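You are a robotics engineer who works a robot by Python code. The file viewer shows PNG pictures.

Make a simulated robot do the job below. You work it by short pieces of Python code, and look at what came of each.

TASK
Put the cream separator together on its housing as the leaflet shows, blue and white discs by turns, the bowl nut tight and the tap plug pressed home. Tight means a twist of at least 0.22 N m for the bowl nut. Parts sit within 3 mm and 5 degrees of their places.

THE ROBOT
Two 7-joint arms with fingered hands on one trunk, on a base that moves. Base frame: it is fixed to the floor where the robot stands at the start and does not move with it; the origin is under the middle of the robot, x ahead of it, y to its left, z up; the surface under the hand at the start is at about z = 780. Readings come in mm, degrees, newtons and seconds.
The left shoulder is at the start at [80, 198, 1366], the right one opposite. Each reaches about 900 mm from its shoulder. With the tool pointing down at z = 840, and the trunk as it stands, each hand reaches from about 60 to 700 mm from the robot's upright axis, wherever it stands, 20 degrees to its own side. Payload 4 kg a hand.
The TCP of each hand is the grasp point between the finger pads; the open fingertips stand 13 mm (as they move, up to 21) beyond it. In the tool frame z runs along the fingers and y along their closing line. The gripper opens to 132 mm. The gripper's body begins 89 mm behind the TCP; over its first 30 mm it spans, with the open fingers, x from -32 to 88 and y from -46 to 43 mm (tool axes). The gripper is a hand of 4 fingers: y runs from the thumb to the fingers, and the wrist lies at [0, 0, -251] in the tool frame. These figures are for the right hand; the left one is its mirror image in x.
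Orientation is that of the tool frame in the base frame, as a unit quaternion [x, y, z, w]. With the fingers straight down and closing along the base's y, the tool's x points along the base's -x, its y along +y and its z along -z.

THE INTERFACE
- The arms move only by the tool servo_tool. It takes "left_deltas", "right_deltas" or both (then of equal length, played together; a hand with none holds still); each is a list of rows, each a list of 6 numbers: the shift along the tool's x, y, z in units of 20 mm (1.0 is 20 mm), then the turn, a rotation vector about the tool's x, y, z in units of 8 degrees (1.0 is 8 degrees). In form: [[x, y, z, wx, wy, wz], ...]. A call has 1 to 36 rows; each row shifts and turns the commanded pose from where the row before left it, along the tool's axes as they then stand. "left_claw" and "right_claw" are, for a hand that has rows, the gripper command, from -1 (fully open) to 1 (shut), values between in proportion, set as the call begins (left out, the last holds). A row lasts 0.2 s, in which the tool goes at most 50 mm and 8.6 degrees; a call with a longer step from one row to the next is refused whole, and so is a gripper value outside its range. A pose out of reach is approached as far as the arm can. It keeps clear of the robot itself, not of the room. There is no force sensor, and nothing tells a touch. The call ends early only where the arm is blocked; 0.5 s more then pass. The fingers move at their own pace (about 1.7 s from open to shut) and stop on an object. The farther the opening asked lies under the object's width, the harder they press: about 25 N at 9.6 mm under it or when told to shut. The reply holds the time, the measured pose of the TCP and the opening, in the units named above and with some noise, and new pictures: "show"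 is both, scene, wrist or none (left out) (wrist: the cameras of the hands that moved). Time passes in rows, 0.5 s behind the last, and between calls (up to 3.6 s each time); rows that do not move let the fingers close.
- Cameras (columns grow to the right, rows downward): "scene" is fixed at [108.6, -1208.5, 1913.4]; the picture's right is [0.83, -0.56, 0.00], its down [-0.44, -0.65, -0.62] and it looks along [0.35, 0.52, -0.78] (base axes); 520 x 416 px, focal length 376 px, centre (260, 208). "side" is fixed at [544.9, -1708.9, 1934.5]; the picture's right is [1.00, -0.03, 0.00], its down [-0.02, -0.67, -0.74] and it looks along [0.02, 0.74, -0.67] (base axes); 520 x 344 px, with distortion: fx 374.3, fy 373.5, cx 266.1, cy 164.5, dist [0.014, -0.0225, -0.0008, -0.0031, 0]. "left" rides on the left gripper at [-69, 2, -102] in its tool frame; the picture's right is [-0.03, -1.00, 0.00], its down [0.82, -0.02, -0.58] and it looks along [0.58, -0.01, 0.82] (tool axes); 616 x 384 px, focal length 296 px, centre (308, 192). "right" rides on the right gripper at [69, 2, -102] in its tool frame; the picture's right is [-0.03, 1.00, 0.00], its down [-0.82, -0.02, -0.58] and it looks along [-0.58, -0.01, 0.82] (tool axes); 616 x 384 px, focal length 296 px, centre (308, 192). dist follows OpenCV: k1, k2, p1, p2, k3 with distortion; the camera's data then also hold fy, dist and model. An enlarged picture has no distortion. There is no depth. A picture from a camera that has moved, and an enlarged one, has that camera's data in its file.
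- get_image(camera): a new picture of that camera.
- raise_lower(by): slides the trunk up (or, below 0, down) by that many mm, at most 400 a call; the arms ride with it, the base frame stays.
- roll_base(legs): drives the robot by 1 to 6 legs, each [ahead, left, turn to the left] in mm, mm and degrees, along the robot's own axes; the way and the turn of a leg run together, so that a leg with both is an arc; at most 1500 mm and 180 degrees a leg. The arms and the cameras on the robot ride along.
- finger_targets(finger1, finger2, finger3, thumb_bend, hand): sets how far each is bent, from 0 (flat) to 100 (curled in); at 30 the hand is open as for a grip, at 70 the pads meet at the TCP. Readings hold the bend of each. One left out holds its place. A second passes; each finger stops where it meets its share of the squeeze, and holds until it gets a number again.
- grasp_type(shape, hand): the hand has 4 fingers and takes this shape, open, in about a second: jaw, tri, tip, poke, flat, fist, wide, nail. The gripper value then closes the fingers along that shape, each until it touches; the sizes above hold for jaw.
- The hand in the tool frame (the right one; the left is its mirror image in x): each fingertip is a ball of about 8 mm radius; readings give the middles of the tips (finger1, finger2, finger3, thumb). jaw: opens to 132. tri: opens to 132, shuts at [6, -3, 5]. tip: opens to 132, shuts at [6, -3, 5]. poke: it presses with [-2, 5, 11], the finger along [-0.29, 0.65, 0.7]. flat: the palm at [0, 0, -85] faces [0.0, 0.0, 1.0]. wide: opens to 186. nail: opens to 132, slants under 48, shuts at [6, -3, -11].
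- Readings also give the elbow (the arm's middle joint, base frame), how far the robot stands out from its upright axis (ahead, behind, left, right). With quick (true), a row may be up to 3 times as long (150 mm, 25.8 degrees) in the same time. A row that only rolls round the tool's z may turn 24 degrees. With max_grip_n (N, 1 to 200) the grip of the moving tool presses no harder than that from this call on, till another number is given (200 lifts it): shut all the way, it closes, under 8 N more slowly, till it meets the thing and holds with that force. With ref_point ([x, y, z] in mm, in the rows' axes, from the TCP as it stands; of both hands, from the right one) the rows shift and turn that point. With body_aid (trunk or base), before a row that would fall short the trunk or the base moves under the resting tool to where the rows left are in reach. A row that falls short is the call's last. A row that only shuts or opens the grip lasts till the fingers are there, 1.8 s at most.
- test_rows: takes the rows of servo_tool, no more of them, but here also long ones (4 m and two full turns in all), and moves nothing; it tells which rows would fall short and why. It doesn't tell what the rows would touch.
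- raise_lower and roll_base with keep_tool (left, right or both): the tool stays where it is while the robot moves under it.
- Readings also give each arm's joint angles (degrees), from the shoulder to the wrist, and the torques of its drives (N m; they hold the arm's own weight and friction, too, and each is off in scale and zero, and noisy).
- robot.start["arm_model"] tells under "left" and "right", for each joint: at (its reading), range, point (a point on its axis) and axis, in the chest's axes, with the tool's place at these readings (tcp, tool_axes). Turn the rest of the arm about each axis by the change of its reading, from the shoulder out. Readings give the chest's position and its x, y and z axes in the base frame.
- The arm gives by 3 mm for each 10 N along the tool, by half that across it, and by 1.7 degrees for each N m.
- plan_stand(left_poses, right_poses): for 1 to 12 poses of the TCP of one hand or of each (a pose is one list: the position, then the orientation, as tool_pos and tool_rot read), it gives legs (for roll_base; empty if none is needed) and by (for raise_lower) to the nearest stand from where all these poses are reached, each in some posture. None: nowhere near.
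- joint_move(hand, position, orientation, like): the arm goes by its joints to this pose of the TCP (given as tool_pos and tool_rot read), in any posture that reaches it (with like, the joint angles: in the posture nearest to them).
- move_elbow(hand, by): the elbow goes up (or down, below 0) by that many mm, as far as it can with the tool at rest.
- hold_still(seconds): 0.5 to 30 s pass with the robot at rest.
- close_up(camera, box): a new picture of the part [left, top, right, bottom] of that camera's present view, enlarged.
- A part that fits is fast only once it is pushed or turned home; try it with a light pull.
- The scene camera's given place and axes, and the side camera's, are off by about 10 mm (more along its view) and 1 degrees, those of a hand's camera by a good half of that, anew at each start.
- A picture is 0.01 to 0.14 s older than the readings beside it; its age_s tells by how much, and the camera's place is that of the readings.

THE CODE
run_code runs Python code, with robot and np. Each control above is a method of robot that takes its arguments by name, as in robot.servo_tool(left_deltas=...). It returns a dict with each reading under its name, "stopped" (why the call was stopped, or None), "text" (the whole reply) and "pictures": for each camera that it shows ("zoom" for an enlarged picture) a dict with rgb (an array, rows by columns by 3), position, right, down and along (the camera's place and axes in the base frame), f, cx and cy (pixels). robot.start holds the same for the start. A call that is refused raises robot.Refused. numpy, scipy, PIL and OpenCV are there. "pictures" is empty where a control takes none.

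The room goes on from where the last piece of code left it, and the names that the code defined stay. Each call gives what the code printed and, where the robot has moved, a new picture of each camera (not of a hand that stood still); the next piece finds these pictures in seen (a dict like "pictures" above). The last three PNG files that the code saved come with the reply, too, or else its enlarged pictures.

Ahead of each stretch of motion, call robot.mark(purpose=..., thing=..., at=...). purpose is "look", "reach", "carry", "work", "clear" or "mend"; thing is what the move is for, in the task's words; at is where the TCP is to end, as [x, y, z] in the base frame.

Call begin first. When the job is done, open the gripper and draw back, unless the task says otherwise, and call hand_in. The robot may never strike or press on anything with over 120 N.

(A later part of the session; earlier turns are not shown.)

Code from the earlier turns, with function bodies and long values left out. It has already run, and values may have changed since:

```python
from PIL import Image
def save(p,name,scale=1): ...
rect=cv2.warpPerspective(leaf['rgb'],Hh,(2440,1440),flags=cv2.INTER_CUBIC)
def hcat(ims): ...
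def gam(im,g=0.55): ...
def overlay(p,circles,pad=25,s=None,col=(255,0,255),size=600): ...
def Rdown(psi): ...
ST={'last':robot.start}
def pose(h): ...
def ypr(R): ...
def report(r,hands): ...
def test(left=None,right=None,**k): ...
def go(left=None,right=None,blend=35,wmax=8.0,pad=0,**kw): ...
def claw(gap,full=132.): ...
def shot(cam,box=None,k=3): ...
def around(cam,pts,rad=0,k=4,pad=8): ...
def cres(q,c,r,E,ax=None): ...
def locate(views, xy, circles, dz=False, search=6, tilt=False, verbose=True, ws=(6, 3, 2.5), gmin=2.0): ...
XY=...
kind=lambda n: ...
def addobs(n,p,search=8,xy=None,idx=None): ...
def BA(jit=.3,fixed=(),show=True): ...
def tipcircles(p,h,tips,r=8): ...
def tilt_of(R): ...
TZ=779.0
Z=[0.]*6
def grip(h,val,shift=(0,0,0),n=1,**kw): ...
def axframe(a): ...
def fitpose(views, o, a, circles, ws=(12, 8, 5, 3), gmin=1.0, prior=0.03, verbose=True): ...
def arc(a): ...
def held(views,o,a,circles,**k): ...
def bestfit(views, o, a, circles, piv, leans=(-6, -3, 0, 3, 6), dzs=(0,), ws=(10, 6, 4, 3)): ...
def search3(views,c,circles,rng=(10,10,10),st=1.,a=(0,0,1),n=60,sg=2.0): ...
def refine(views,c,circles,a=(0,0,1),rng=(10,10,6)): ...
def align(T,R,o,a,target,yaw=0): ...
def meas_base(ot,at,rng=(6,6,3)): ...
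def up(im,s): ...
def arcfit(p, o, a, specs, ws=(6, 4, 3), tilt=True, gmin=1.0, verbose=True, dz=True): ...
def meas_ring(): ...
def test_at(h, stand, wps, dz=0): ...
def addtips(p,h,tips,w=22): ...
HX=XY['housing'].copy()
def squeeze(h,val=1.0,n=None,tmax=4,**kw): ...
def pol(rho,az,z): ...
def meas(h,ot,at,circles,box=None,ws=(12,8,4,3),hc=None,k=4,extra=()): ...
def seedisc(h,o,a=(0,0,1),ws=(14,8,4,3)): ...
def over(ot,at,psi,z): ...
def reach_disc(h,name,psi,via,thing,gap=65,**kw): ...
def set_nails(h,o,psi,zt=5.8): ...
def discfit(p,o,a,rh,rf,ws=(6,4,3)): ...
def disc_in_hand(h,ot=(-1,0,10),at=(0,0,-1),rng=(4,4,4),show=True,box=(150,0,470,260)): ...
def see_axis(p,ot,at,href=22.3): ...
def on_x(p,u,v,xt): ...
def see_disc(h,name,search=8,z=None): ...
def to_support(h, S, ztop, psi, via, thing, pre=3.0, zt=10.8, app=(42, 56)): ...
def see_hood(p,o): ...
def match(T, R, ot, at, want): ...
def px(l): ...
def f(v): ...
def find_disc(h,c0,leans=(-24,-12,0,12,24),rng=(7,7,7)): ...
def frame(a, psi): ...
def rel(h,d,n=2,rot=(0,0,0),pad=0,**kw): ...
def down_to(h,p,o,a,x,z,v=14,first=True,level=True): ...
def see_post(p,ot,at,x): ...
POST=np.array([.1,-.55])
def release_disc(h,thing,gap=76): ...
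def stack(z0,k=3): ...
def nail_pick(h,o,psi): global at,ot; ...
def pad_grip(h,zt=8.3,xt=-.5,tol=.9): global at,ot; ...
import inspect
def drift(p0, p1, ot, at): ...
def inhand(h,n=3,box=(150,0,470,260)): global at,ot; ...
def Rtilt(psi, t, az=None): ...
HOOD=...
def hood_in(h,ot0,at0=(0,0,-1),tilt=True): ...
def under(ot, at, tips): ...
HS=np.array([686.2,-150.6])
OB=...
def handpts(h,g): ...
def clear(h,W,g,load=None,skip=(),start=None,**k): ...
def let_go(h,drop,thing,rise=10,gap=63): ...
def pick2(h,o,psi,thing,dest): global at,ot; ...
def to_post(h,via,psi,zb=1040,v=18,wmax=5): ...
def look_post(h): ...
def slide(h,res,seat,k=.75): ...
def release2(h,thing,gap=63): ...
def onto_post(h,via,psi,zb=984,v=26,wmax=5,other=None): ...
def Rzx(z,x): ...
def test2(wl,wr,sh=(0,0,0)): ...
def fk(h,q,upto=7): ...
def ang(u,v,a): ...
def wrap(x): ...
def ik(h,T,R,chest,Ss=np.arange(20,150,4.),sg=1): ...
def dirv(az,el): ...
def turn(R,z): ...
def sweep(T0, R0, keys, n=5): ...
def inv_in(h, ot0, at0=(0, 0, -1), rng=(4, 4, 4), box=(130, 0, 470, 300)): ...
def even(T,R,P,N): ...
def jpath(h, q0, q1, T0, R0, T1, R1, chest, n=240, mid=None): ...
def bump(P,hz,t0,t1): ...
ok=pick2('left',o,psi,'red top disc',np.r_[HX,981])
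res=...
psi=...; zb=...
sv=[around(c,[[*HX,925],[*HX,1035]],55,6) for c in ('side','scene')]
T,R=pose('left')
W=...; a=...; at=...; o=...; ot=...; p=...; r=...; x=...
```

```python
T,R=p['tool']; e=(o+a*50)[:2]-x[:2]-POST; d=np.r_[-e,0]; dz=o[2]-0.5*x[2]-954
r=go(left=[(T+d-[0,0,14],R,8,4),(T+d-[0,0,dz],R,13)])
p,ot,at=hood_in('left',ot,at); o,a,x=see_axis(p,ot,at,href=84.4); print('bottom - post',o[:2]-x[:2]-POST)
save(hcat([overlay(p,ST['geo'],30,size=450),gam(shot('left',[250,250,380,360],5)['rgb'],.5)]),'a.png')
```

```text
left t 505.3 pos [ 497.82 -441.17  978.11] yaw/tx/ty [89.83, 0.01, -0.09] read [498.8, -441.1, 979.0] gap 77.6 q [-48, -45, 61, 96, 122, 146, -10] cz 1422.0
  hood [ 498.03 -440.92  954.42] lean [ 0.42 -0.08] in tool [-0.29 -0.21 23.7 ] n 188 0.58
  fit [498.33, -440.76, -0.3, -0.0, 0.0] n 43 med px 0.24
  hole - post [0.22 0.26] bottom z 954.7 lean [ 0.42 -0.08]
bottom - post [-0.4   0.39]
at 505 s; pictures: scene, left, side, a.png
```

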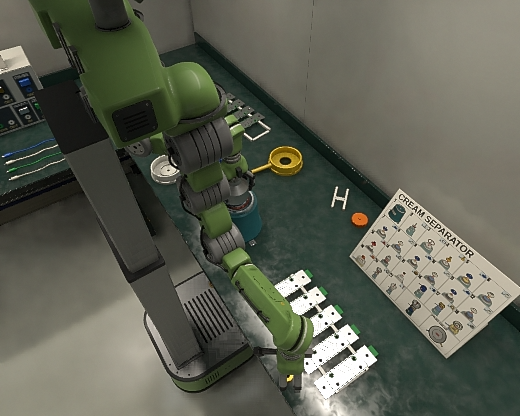

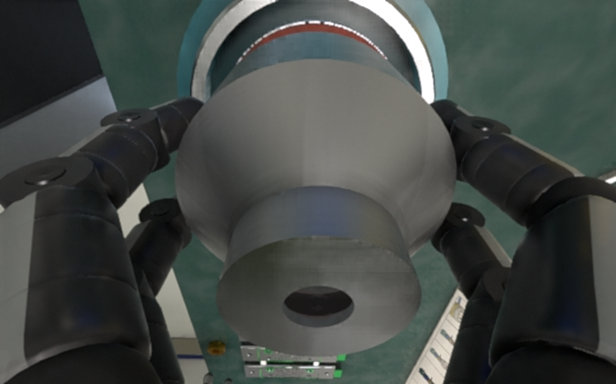

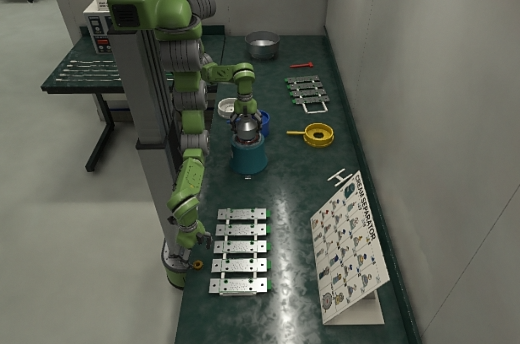

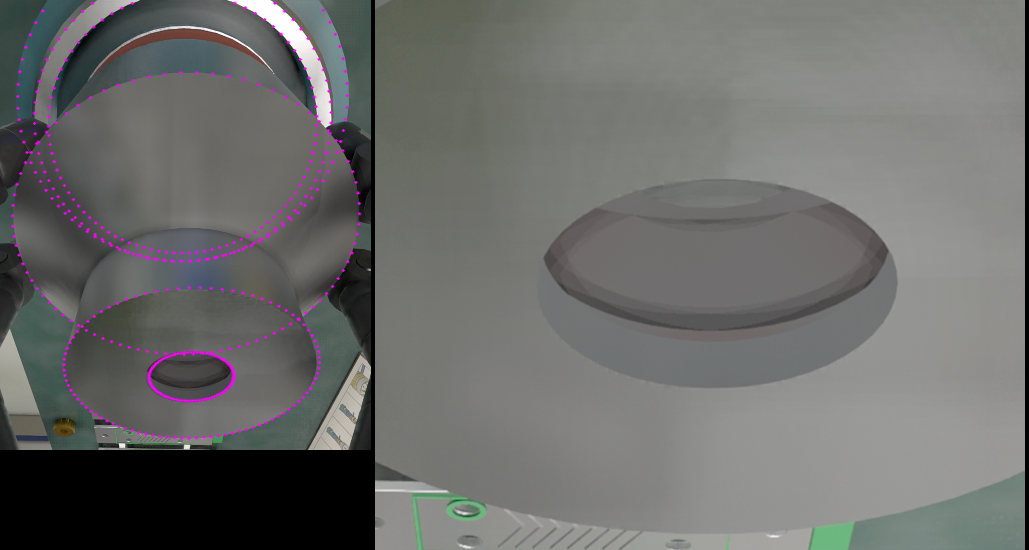

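```python
r=rel('left',(0,0,12),3); report(r,['left'])
p,ot,at=hood_in('left',ot,at); o,a,x=see_axis(p,ot,at,href=84.4); im0=gam(shot('left',[250,250,380,380],4)['rgb'],.5)
if abs(ot[2]-23.7)<.8 and o[2]-x[2]<944.5:
    r=rel('left',(0,0,o[2]-x[2]-932.2),3); report(r,['left'])
    p,ot,at=hood_in('left',ot,at); o,a,x=see_axis(p,ot,at,href=84.4)
save(hcat([overlay(p,ST['geo'],30,size=450),im0,gam(shot('left',[250,250,380,380],4)['rgb'],.5)]),'a.png')
```

```text
left t 506.4 pos [ 497.31 -441.83  968.62] yaw/tx/ty [89.81, -0.09, -0.18] read [496.9, -443.1, 968.0] gap 77.6 q [-48, -43, 58, 96, 124, 143, -8] cz 1422.0
  hood [ 497.45 -441.67  944.92] lean [0.52 0.23] in tool [-0.24 -0.18 23.69] n 178 0.58
  fit [497.9, -440.29, 1.31, 0.0, 0.0] n 43 med px 0.27
  hole - post [ 0.22 -0.49] bottom z 943.6 lean [0.52 0.23]
left t 507.5 pos [ 497.83 -440.23  958.16] yaw/tx/ty [89.89, 0.04, -0.13] read [497.2, -440.5, 957.7] gap 77.6 q [-48, -42, 55, 96, 125, 141, -6] cz 1421.6
  hood [ 497.99 -440.17  934.61] lean [ 0.37 -0.1 ] in tool [-0.12 -0.14 23.54] n 163 0.54
  fit [498.47, -439.7, 0.51, -0.0, 0.0] n 43 med px 0.27
  hole - post [-0.03 -0.06] bottom z 934.1 lean [ 0.37 -0.1 ]
at 507 s; pictures: scene, left, side, a.png
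```

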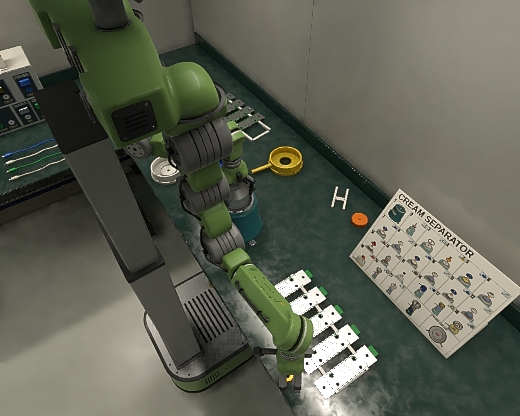

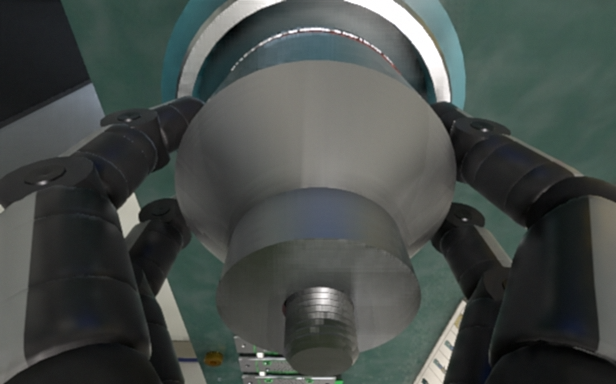

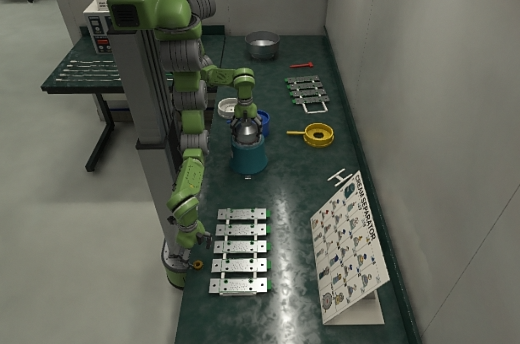

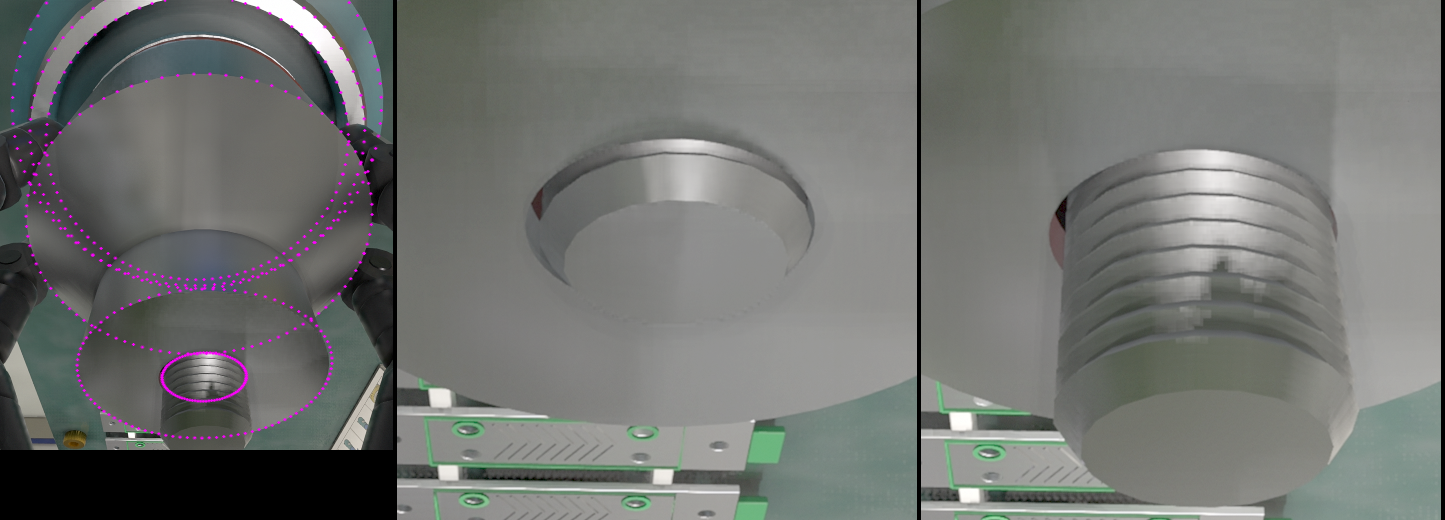

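```python
robot.mark(purpose='clear',thing='hood',at=[640.,-200.,1000.])
r=squeeze('left',claw(94)); p,ot,at=hood_in('left',ot,at); o,a,x=see_axis(p,ot,at,href=84.4)
OB['stack']=(*HX,46,985); OB['tube']=(*HX,26,1019); OB['post']=(*HX,9,1030)
pr=shot('right',[240,50,370,170],6); Tr,Rr=pr['tool']
NUT=[(8.1,14.35,'all'),(16.15,14.35,'far'),(16.2,0.3,'near')]
cn,e=refine([pr],[*XY['nut'],TZ],[(8.1,14.35),(16.15,14.35)],rng=(5,5,3)); print('nut',cn,e)
im=overlay(pr,[(*cn[:2],cn[2]+14.35,8.1),(*cn[:2],cn[2]+14.35,16.15)],60,size=400)
T,R=pose('left'); WL=[(T+[0,0,82],R,22,14),((600,-360,1045),Rdown(92),32,60),((660,-200,1000),Rdown(100),32)]
G=np.r_[XY['nut'],795.8]; WR=[(G+[0,0,26],Rdown(65),6)]
clear('left',WL,94)
if test(left=WL,right=WR):
    robot.mark(purpose='reach',thing='bowl nut',at=[float(v) for v in G])
    r=go(left=WL,right=WR,right_claw=claw(44)); print(r['right_fingertips'])
    pr=shot('right',[220,70,390,230],6); Tr,Rr=pr['tool']
    cn,e=refine([pr],[*XY['nut'],TZ],[(8.1,14.35),(16.15,14.35)],rng=(5,5,3)); print('nut',cn,e,Rr.T@(cn-Tr))
    save(hcat([im,overlay(pr,[(*cn[:2],cn[2]+14.35,8.1),(*cn[:2],cn[2]+14.35,16.15)],90,size=600)]),'a.png')
```

```text
t 508.8 gap 90.9 [[-17.6, 54.8, 5.1], [18.1, 55.4, 5.7], [18.1, -54.8, 4.9], [-18.6, -54.9, 4.9]]
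left t 508.8 pos [ 496.7  -441.39  954.82] yaw/tx/ty [89.82, 0.07, -0.1] read [497.0, -441.0, 955.9] gap 90.9 q [-48, -42, 54, 97, 126, 140, -6] cz 1421.5
  hood [ 497.16 -440.63  932.74] lean [ 0.02 -1.43] in tool [-0.8  -0.44 22.08] n 154 0.54
  fit [497.28, -441.28, -0.54, -0.0, 0.0] n 49 med px 0.27
  hole - post [-0.19 -0.91] bottom z 933.3 lean [ 0.02 -1.43]
nut [ 322.19 -979.21  779.8 ] 1.799310705003537
clearance {'rim': (24, 0), 'stack': (1, 0), 'post': (5, 5), 'tube': (5, 4)}
15 rows: every row is in reach
left t 512.3 pos [ 661.3  -200.37 1000.2 ] yaw/tx/ty [100.08, -0.14, 0.4] read [659.9, -200.9, 1000.5] gap 90.9 q [8, -36, 77, 69, 124, 142, -53] cz 1421.3
right t 512.3 pos [ 322.55 -979.1   821.8 ] yaw/tx/ty [65.05, -0.32, -0.4] read [320.9, -978.6, 823.6] gap 43.5 q [89, -10, 19, 84, 143, 113, -102] cz 1421.3
[[17.9, 29.9, 4.5], [-17.7, 30.4, 5.1], [-17.9, -29.0, 5.6], [18.9, -29.5, 5.2]]
nut [ 323.19 -979.61  779.2 ] 1.8078747081368842 [-0.18 -0.89 42.6 ]
at 512 s; pictures: scene, right, left, side, a.png
```

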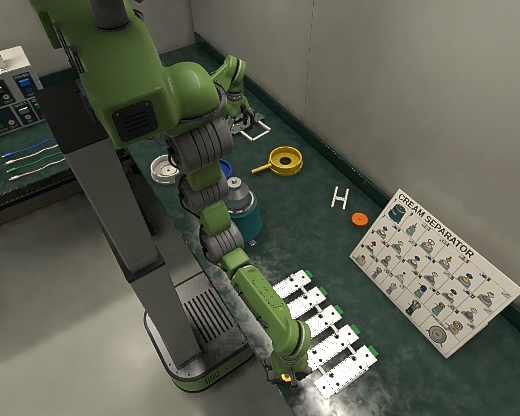

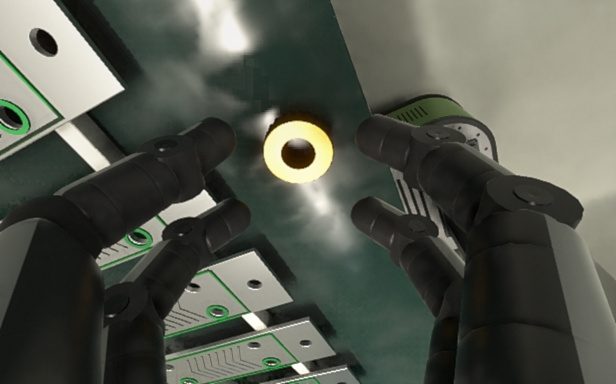

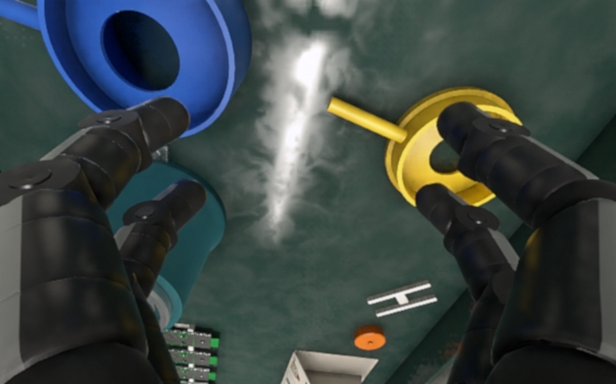

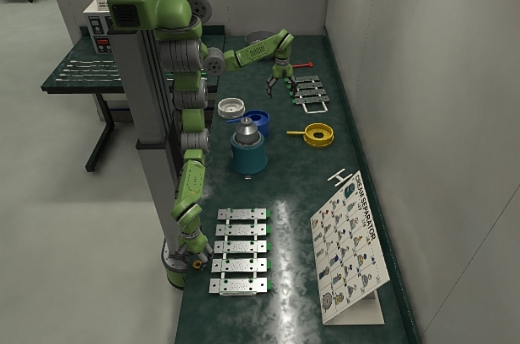

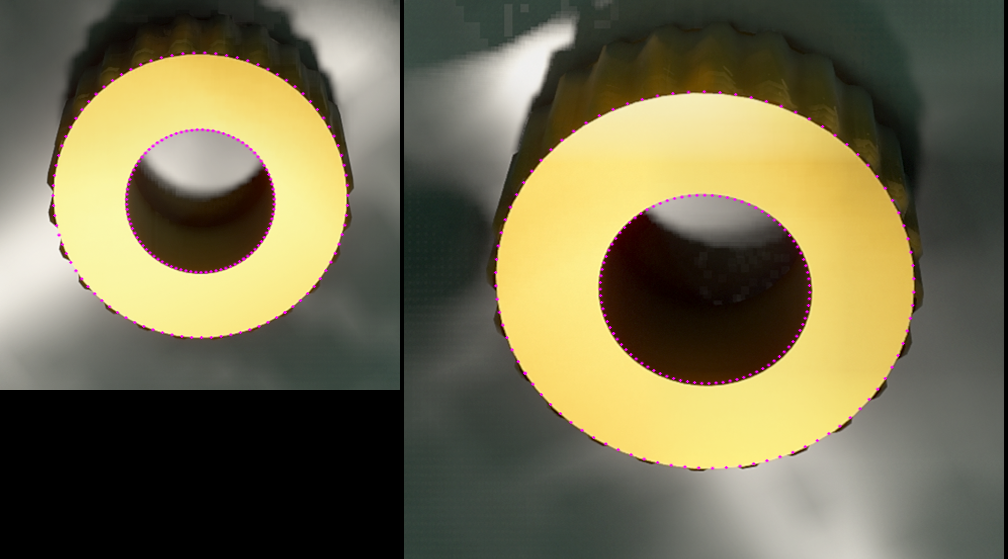

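```python
import inspect
print(NUT)
print(OB)
p=robot.get_image(camera='right')
print([k for k in p.keys()])
print(p['text'][:2500])
save(p['pictures']['right']['rgb'],'a.png') if False else None
```

```text
[(8.1, 14.35, 'all'), (16.15, 14.35, 'far'), (16.2, 0.3, 'near')]
{'housing': (np.float64(497.3617629376127), np.float64(-440.5994595611156), 86, 919), 'rim': (np.float64(497.3617629376127), np.float64(-440.5994595611156), 62, 933), 'stack': (np.float64(497.3617629376127), np.float64(-440.5994595611156), 46, 985), 'post': (np.float64(497.3617629376127), np.float64(-440.5994595611156), 9, 1030), 'bsp': (534, -212, 67, 868), 'fch': (np.float64(404.7287533610407), np.float64(-21.036197391041256), 74, 820), 'yel': (np.float64(842.756894471546), np.float64(-272.44945523625506), 74, 820), 'tank': (592, 630, 113, 935), 'float': (np.float64(879.3102423274038), np.float64(-689.2623386040165), 31, 805), 'tube': (np.float64(497.3617629376127), np.float64(-440.5994595611156), 26, 1019)}
['stopped', 'text', 'taken', 'pictures']
taken
at 512 s; pictures: none, as the robot has not moved
```

```python
p=shot('right',[130,0,490,384],3); save(p,'a.png')
a=around('scene',[(HX[0],HX[1],1040),(HX[0],HX[1],930)],60,6); b=around('side',[(HX[0],HX[1],1040),(HX[0],HX[1],930)],60,6)
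save(hcat([up(a['rgb'],2),up(b['rgb'],2)]) if 'up' in globals() else a,'b.png')
save(rect,'c.png')
print(rect.shape)
print(ST['last']['right_fingertips'],ST['last']['right_joint angles'])
print([k for k in ST['last'].keys()])
```

```text
(1440, 2440, 3)
[[17.9, 29.9, 4.5], [-17.7, 30.4, 5.1], [-17.9, -29.0, 5.6], [18.9, -29.5, 5.2]] [89.3, -10.4, 19.0, 84.2, 142.6, 113.1, -102.0]
['stopped', 'text', 't', 'left_tool_pos', 'left_tool_rot', 'left_finger_gap', 'left_shape', 'left_bend', 'left_fingertips', 'left_joint angles', 'left_joint torques', 'left_elbow', 'right_tool_pos', 'right_tool_rot', 'right_finger_gap', 'right_shape', 'right_bend', 'right_fingertips', 'right_joint angles', 'right_joint torques', 'right_elbow', "left joints allow a turn about the tool's z of", "right joints allow a turn about the tool's z of", 'trunk travel left (down, up)', 'robot x, y, heading', 'stands out', 'chest position', 'chest axes', 'pictures']
at 512 s; pictures: a.png, b.png
```

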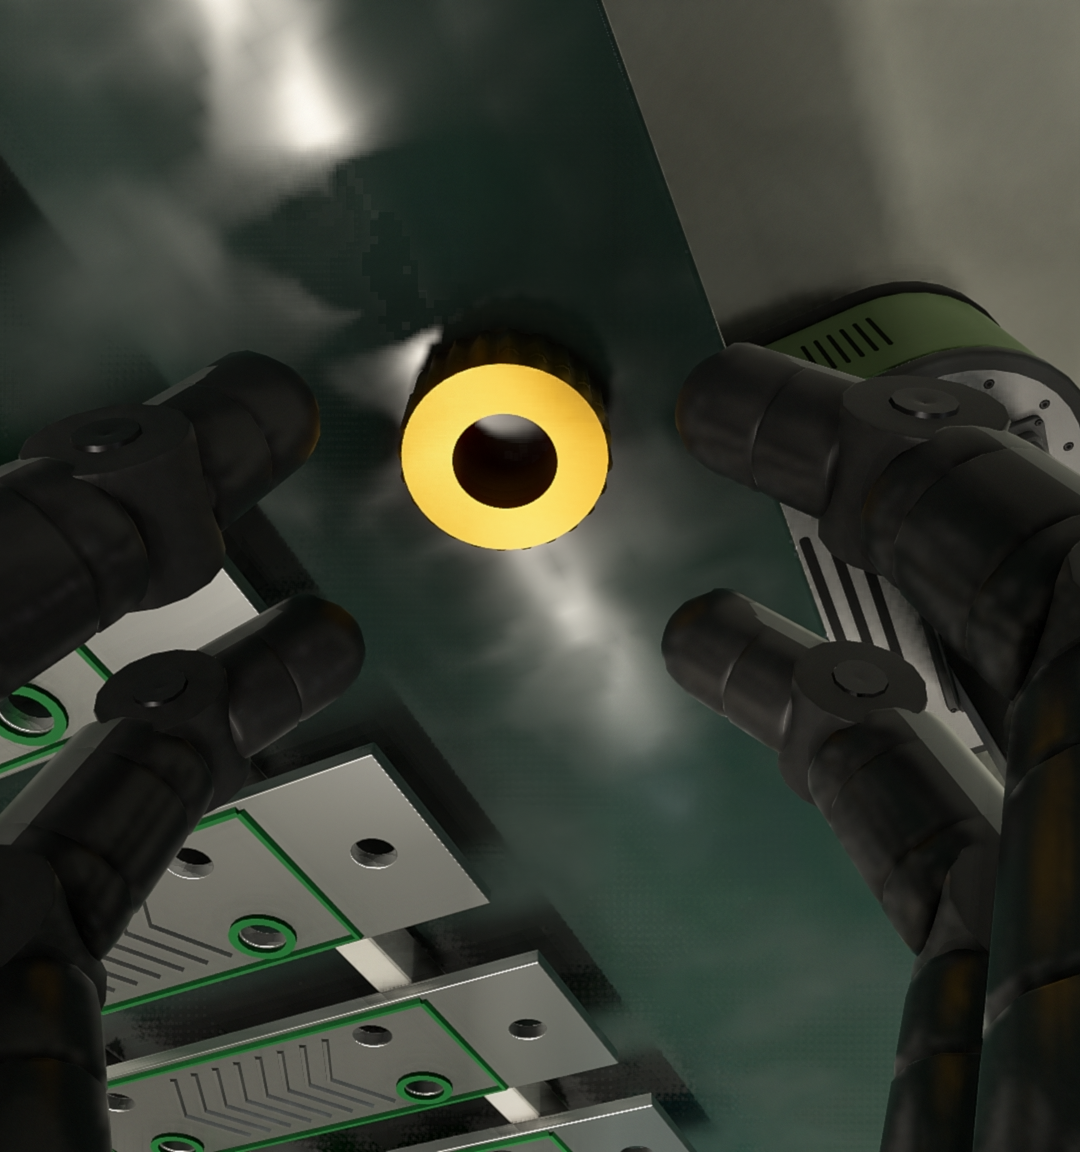

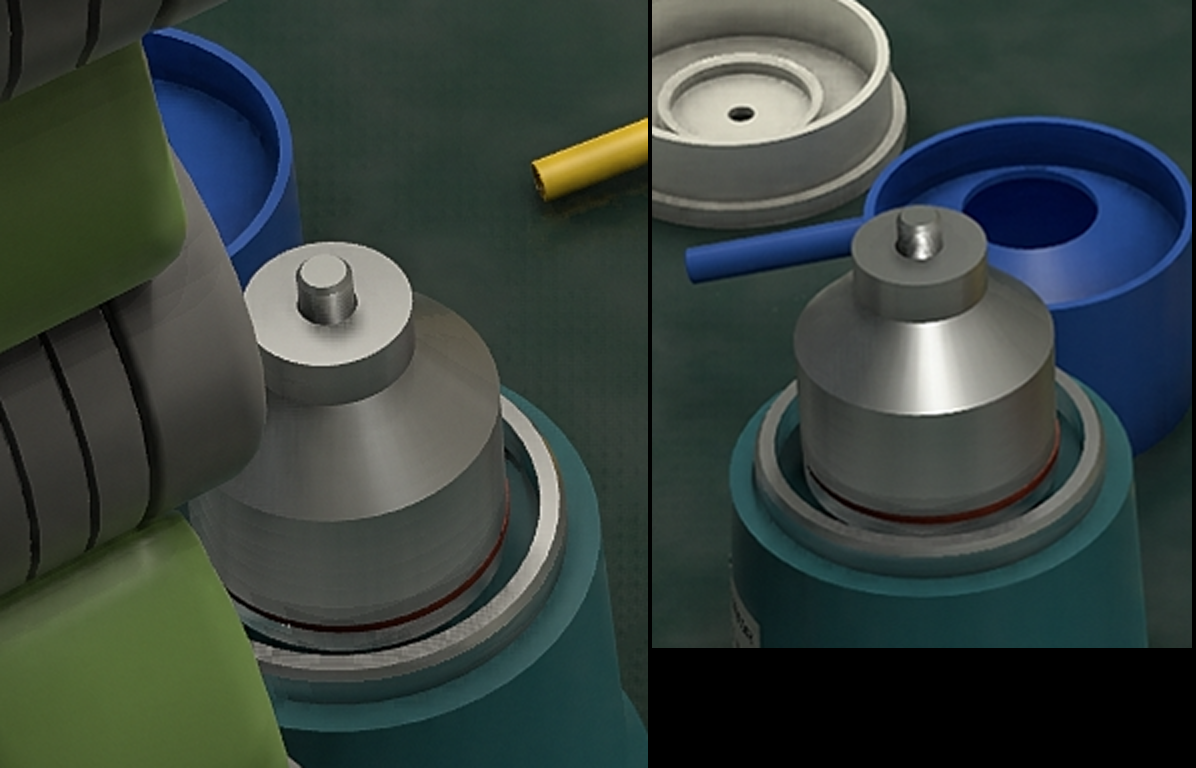

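View /tmp/c.png

```text
The path /tmp/c.png does not exist. Please provide a valid path.
```

```python
import os; print(os.getcwd())
Image.fromarray(rect).resize((1830,1080),Image.LANCZOS).save('leaf.png')
```

```text
/workdir/runs/start0
at 512 s; pictures: leaf.png
```

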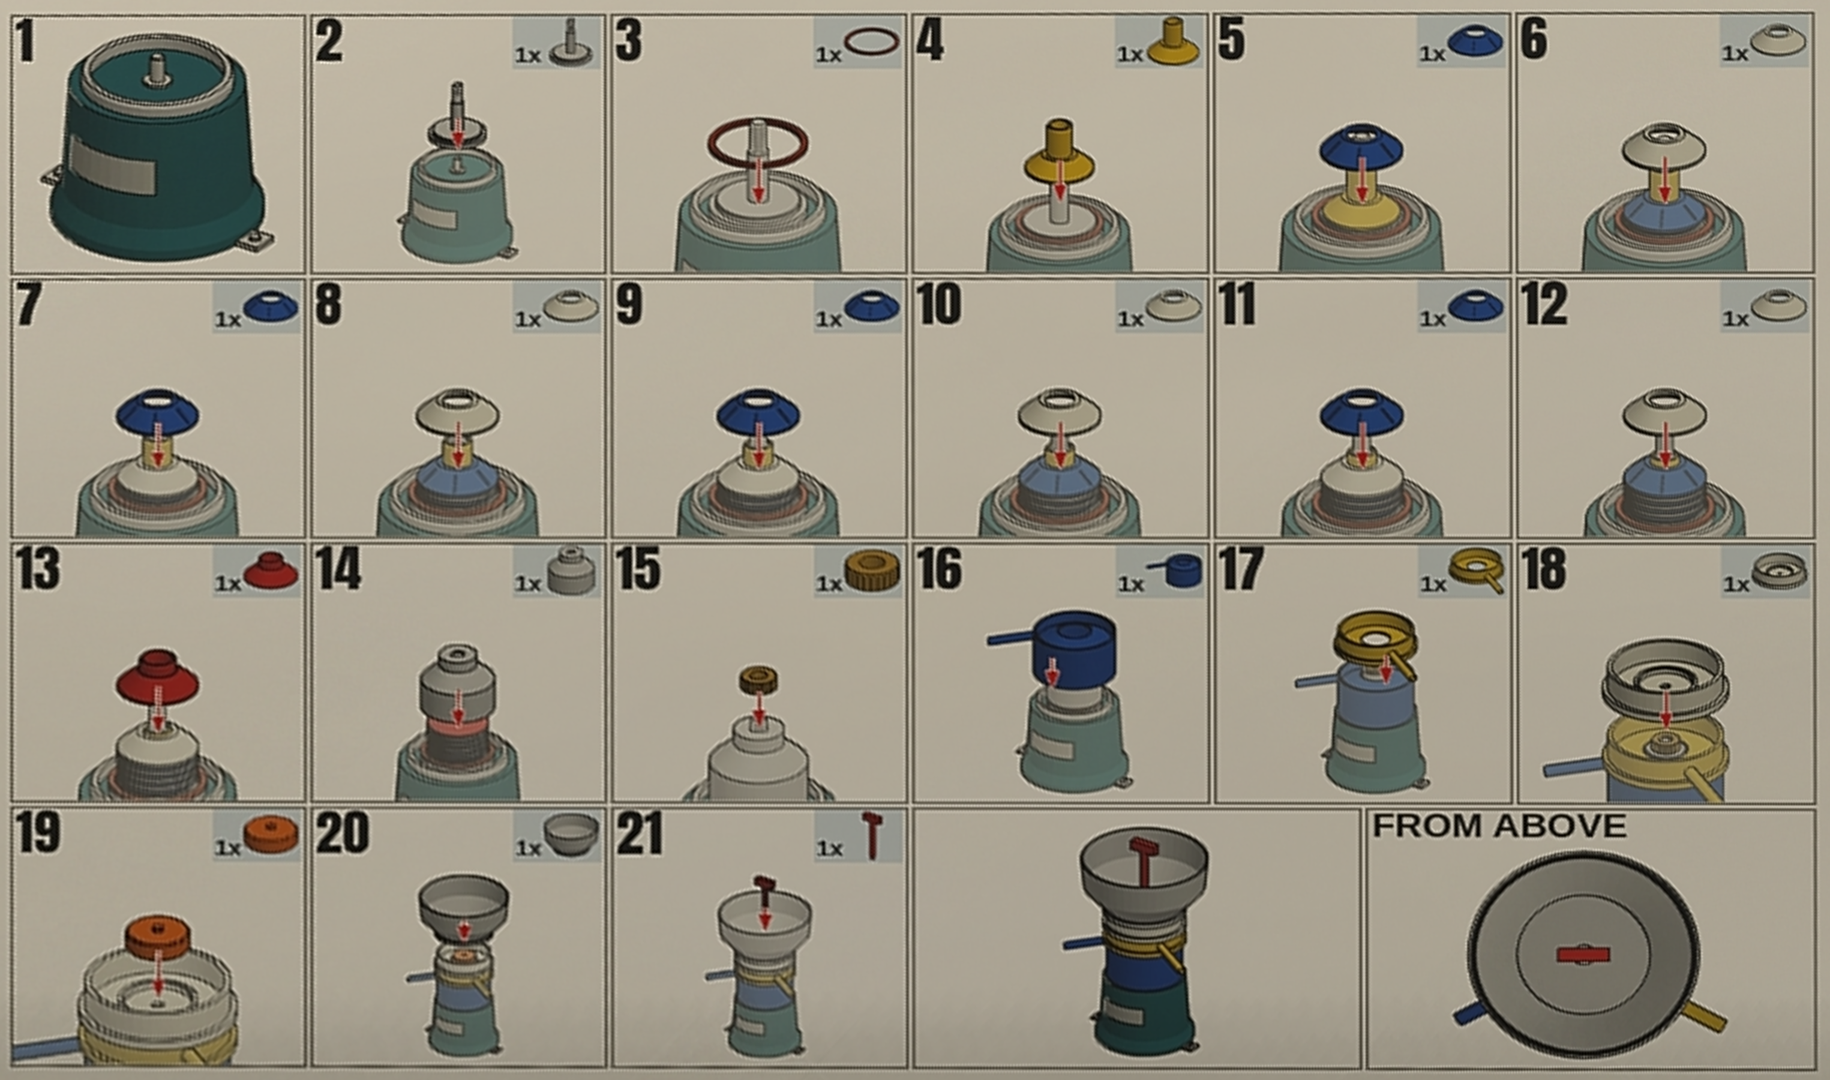

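```python
robot.mark(purpose='reach',thing='bowl nut',at=[323.2,-979.6,795.8])
r=rel('right',(-0.2,-0.9,26.0),n=4,max_grip_n=25); report(r,['right'])
r=squeeze('right',1.0)
r=robot.servo_tool(right_deltas=[Z,Z]); print(r['right_finger_gap'],r['right_fingertips'],r['right_bend'])
p=shot('right',[180,60,440,330],4); T,R=p['tool']
o,a=arcfit(p,T+R@np.array([0,0,16.6]),np.array([0,0,1.]),NUT,ws=(10,6,3),tilt=False)
print(o,R.T@(o-T))
save(p,'a.png')
```

```text
right t 513.5 pos [ 322.67 -977.95  794.84] yaw/tx/ty [64.86, 0.14, -0.31] read [322.6, -978.2, 796.4] gap 43.5 q [90, -8, 16, 81, 146, 107, -99] cz 1421.3
  t 515.2 gap 9.9 [[17.8, 13.5, 4.2], [-18.7, 10.1, 3.3], [-17.5, -8.2, 4.4], [20.3, -9.0, 4.1]]
right t 515.2 pos [ 322.9  -978.49  794.21] yaw/tx/ty [65.06, -0.01, -0.46] read [322.8, -978.7, 795.1] gap 9.9 q [90, -8, 16, 81, 146, 106, -99] cz 1421.3
9.3 [[17.8, 13.5, 4.2], [-17.7, 9.1, 4.1], [-17.5, -8.2, 4.4], [20.8, -7.1, 3.7]] [67.0, 70.0, 71.0, 68.0]
  origin [ 321.48 -979.49  780.97] lean [-0.  0.] n 131 med 0.64
[ 321.48 -979.49  780.97] [ 1.39  0.72 13.53]
at 516 s; pictures: scene, right, side, a.png
```

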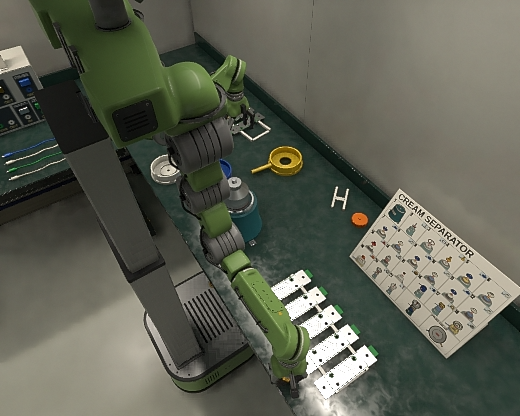

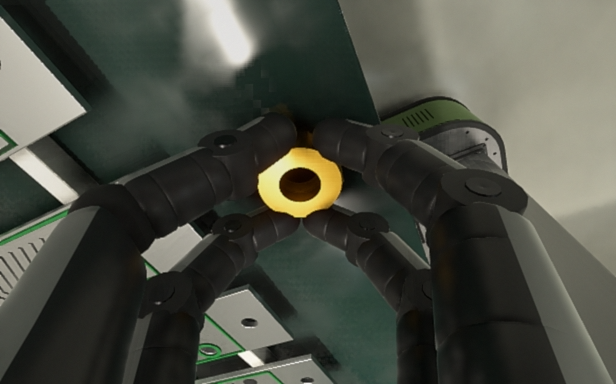

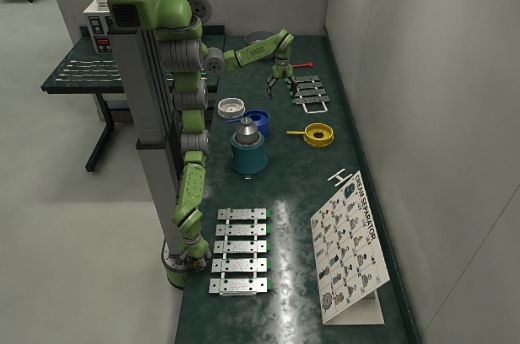

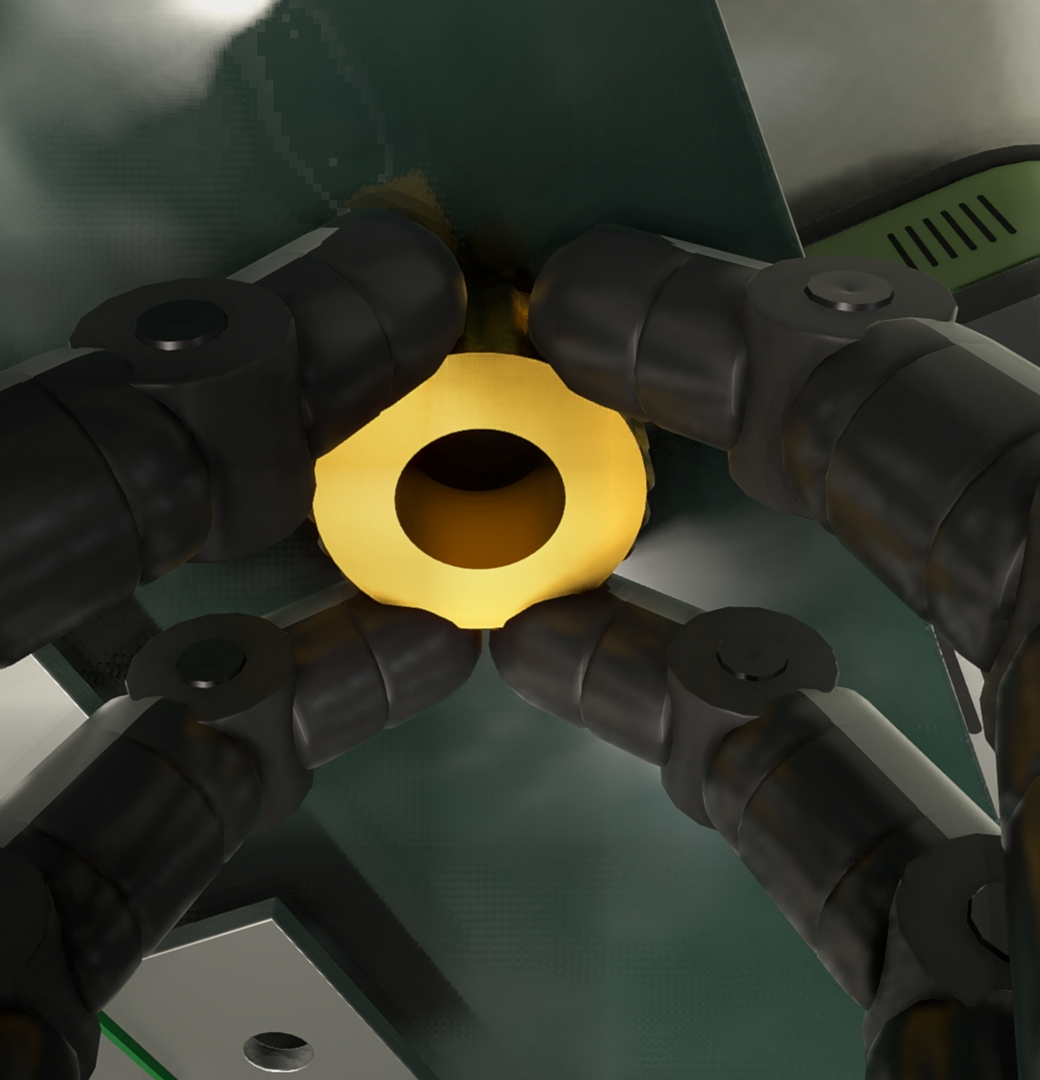

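```python
robot.mark(purpose='carry',thing='bowl nut',at=[497.5,-441.1,1046])
T,R=pose('right')
r=go(right=[(T+[0,0,40],Rdown(65),12)])
p=shot('right',[200,80,420,300],4); T,R=p['tool']
NUT2=[(8.1,14.35,'all'),(16.15,14.35,'all'),(8.1,0.0,'far')]
for sp,tl in (([(8.1,14.35,'all')],False),(NUT2[:2],False),(NUT2[:2],True)):
    o,a=arcfit(p,T+R@np.array([1,0,15]),np.array([0,0,1.]),sp,ws=(10,6,3),tilt=tl)
    print(R.T@(o-T),R.T@a)
print(r['right_fingertips'])
save(overlay(p,[(*(o+a*14.35),8.1,a),(*(o+a*14.35),16.15,a),(*o,8.1,a)],pad=120,size=900),'a.png')
PX=np.array([HX[0]+POST[0],HX[1]+POST[1]])
W=[(np.array([400,-960,900.]),Rdown(80),40,80),(np.array([610,-800,1000.]),Rdown(140),45,100),(np.array([620,-560,1062.]),Rdown(205),45,90),(np.array([*PX,1060.]),Rdown(248),30)]
print(test(right=W))
```

```text
right t 517.8 pos [ 322.45 -978.89  833.12] yaw/tx/ty [64.98, 0.03, 0.19] read [321.7, -978.8, 835.6] gap 8.9 q [89, -11, 21, 85, 141, 117, -104] cz 1421.3
  origin [ 320.83 -980.46  820.3 ] lean [-0.  0.] n 94 med 0.91
[ 2.15  0.8  12.81] [-0.  0. -1.]
  origin [ 321.15 -980.04  819.64] lean [-0.  0.] n 120 med 0.72
[ 1.63  0.68 13.47] [-0.  0. -1.]
  origin [ 321.56 -980.06  819.32] lean [-1.59  0.78] n 137 med 0.66
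[ 1.48  0.29 13.79] [-0.    0.03 -1.  ]
[[17.8, 13.5, 4.2], [-17.7, 9.1, 4.1], [-18.2, -7.3, 4.2], [20.8, -7.1, 3.7]]
Traceback (most recent call last):
  File "code188", line 11, in <module>
    save(overlay(p,[(*(o+a*14.35),8.1,a),(*(o+a*14.35),16.15,a),(*o,8.1,a)],pad=120,size=900),'a.png')
         ~~~~~~~^^^^^^^^^^^^^^^^^^^^^^^^^^^^^^^^^^^^^^^^^^^^^^^^^^^^^^^^^^^^^^^^^^^^^^^^^^^^^
  File "code10", line 39, in overlay
    uvs=[proj(q,circ(c[:3],c[3],th,c[4] if len(c)>4 else None)) for c in circles]; a=np.vstack(uvs)
                ~~~~^^^^^^^^^^^^^^^^^^^^^^^^^^^^^^^^^^^^^^^^^^
  File "code10", line 18, in circ
    return np.array(c,float)+r*e
           ~~~~~~~~~~~~~~~~~^~~~
ValueError: operands could not be broadcast together with shapes (3,) (90,)
at 518 s; pictures: scene, right, side, 4980_zoom.png, 4981_zoom.png, 4982_zoom.png
```

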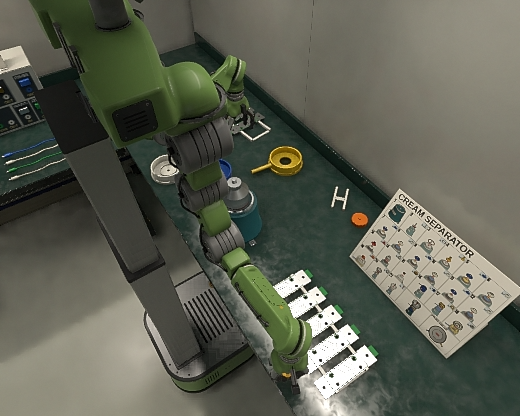

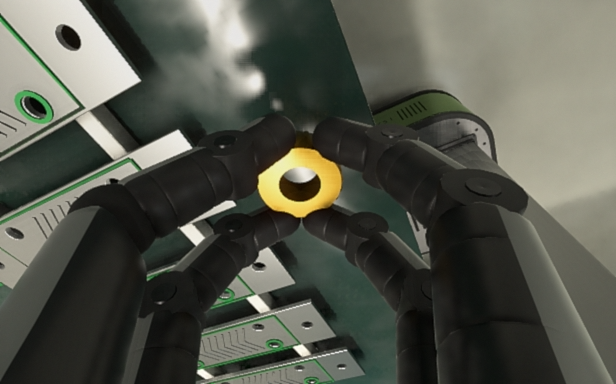

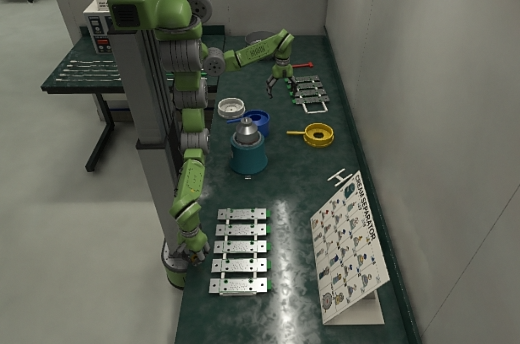

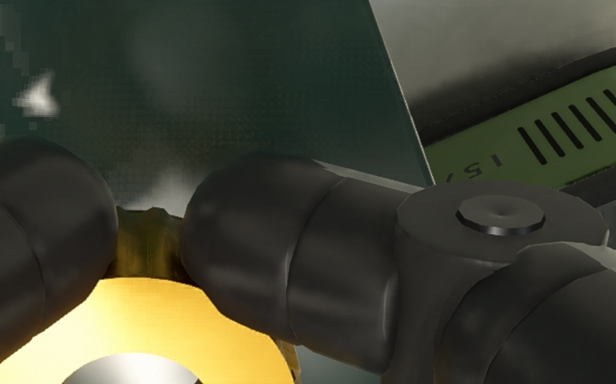

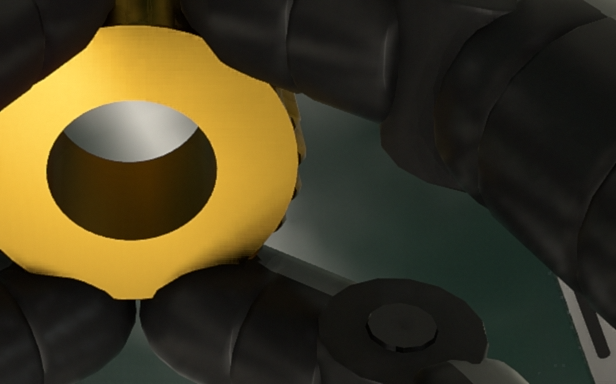

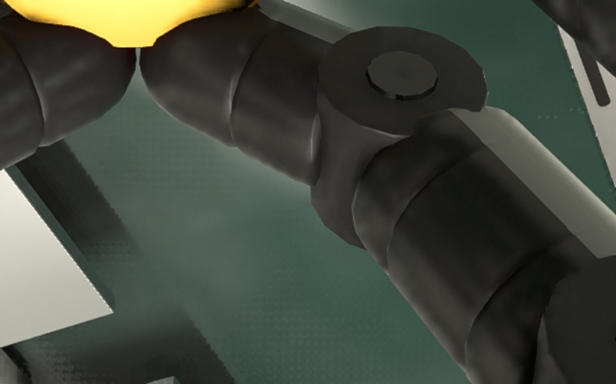

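```python
for sp,tl in (([(8.1,14.35,'all'),(16.15,14.35,'all'),(8.1,0,'far')],True),([(8.1,14.35,'all'),(16.15,14.35,'all'),(8.1,0,'far'),(16.2,0,'near')],True)):
    o,a=arcfit(p,T+R@np.array([1.5,0.5,13.7]),np.array([0,0,1.]),sp,ws=(10,6,3),tilt=tl)
    print(R.T@(o-T),R.T@a)
save(overlay(p,[(*(o+a*14.35),8.1,a),(*(o+a*14.35),16.15,a),(*o,8.1,a),(*o,16.2,a)],pad=120,size=900),'a.png') if False else None
save(overlay(p,[list(o+a*14.35)+[8.1,a],list(o+a*14.35)+[16.15,a],list(o)+[8.1,a],list(o)+[16.2,a]],pad=60,size=900),'a.png') if False else None
```

```text
  origin [ 321.68 -980.09  819.35] lean [-2.19  0.82] n 187 med 0.46
[ 1.45  0.17 13.77] [ 0.    0.04 -1.  ]
  origin [ 321.74 -979.96  819.14] lean [-2.14  0.77] n 207 med 0.58
[ 1.31  0.18 13.98] [ 0.    0.04 -1.  ]
at 518 s; pictures: none, as the robot has not moved
```

```python
NO,NA=R.T@(o-T),R.T@a
PX=np.array([HX[0]+POST[0],HX[1]+POST[1]])
Rn=Rdown(250)
Tn=np.array([*PX,1029.8+11])-Rn@NO
W=[(np.array([420,-960,920.]),Rdown(85),40,80),(np.array([610,-800,1010.]),Rdown(145),45,100),(np.array([610,-560,1060.]),Rdown(210),45,90),(Tn,Rn,30)]
print(Tn)
t=test(right=W); print(t)
```

```text
[ 496.85 -442.32 1054.78]
26 rows: right hand would fall short: row 15, 16, 17, 18, 19, 20, 21, 22, 23, 24, 25 (row 15: the arm would meet the robot's body; short by 27.0 mm and 8.0 degrees; another posture of the arm reaches the last pose; with body_aid the robot looks for a place from which the rows are in reach)
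False
at 518 s; pictures: scene, side
```

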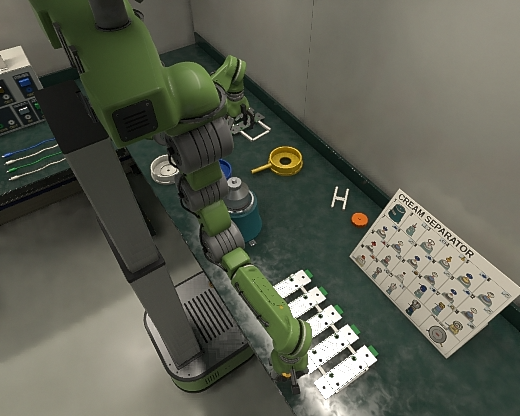

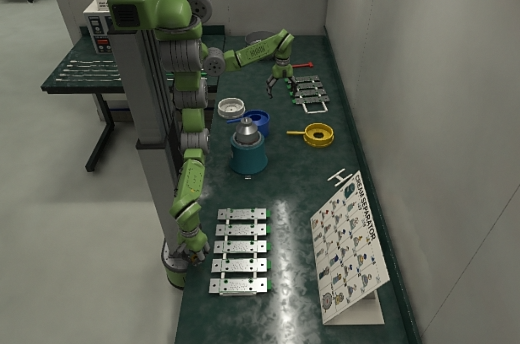

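```python
opts={
'a':[(np.array([440,-980,920.]),Rdown(85),40,80),(np.array([660,-800,980.]),Rdown(140),45,100),(np.array([660,-560,1050.]),Rdown(200),45,90),(Tn,Rn,30)],
'b':[(np.array([440,-980,900.]),Rdown(80),40,80),(np.array([690,-780,960.]),Rdown(130),45,100),(np.array([660,-500,1055.]),Rdown(190),45,90),(Tn,Rn,30)],
'c':[(np.array([440,-980,900.]),Rdown(70),40,80),(np.array([680,-780,960.]),Rdown(100),45,100),(np.array([640,-500,1055.]),Rdown(160),45,90),(Tn,Rn,30)],
}
for k,W in opts.items():
    print(k); print(test(right=W))
save(np.zeros((8,8,3),np.uint8),'z.png')
```

```text
a
26 rows: every row is in reach
True
b
27 rows: every row is in reach
True
c
31 rows: every row is in reach
True
at 518 s; pictures: scene, side, z.png
```

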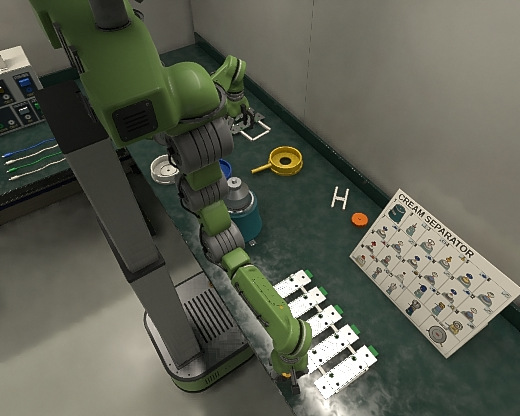

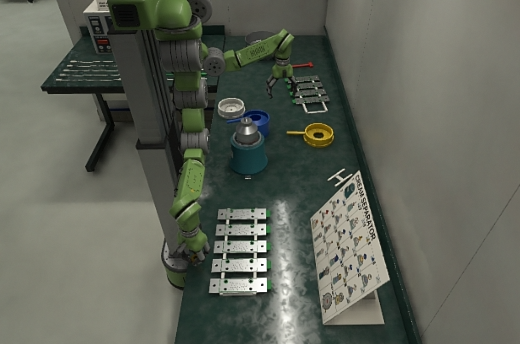

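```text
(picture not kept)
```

```python
r=go(right=opts['a'])
p=shot('right',[130,0,490,384],3); T,R=p['tool']
NUTH=[(8.1,14.35,'all'),(16.15,14.35,'all'),(8.1,0,'far')]
o,a=arcfit(p,T+R@NO,R@NA,NUTH,ws=(8,5,3)); print(R.T@(o-T),R.T@a)
print(HOOD)
oh,ah=arcfit(p,np.array([*PX,933.3]),np.array([0,0,1.]),HOOD,ws=(12,8,5,3),tilt=False,gmin=.7)
save(p,'a.png')
a1=around('scene',[(HX[0],HX[1],1060),(HX[0],HX[1],1000)],35,6); b1=around('side',[(HX[0],HX[1],1060),(HX[0],HX[1],1000)],35,6)
save(hcat([up(a1['rgb'],2),up(b1['rgb'],2)]),'b.png')
```

```text
right t 523.7 pos [ 496.12 -441.48 1056.66] yaw/tx/ty [-110.15, -0.13, 0.0] read [497.5, -442.2, 1058.5] gap 8.4 q [-49, -61, 92, 83, 118, 150, -173] cz 1428.2
  origin [ 496.87 -439.2  1043.76] lean [ 1.94 -1.46] n 182 med 0.28
[ 2.41 -0.05 12.89] [-0.01  0.04 -1.  ]
[(8.0, 84.4, 'all'), (23.7, 84.4, 'all'), (45.8, 46.1, 'near')]
  origin [ 496.57 -440.24  932.95] lean [-0.13 -0.71] n 132 med 0.21
at 524 s; pictures: scene, right, side, a.png, b.png
```

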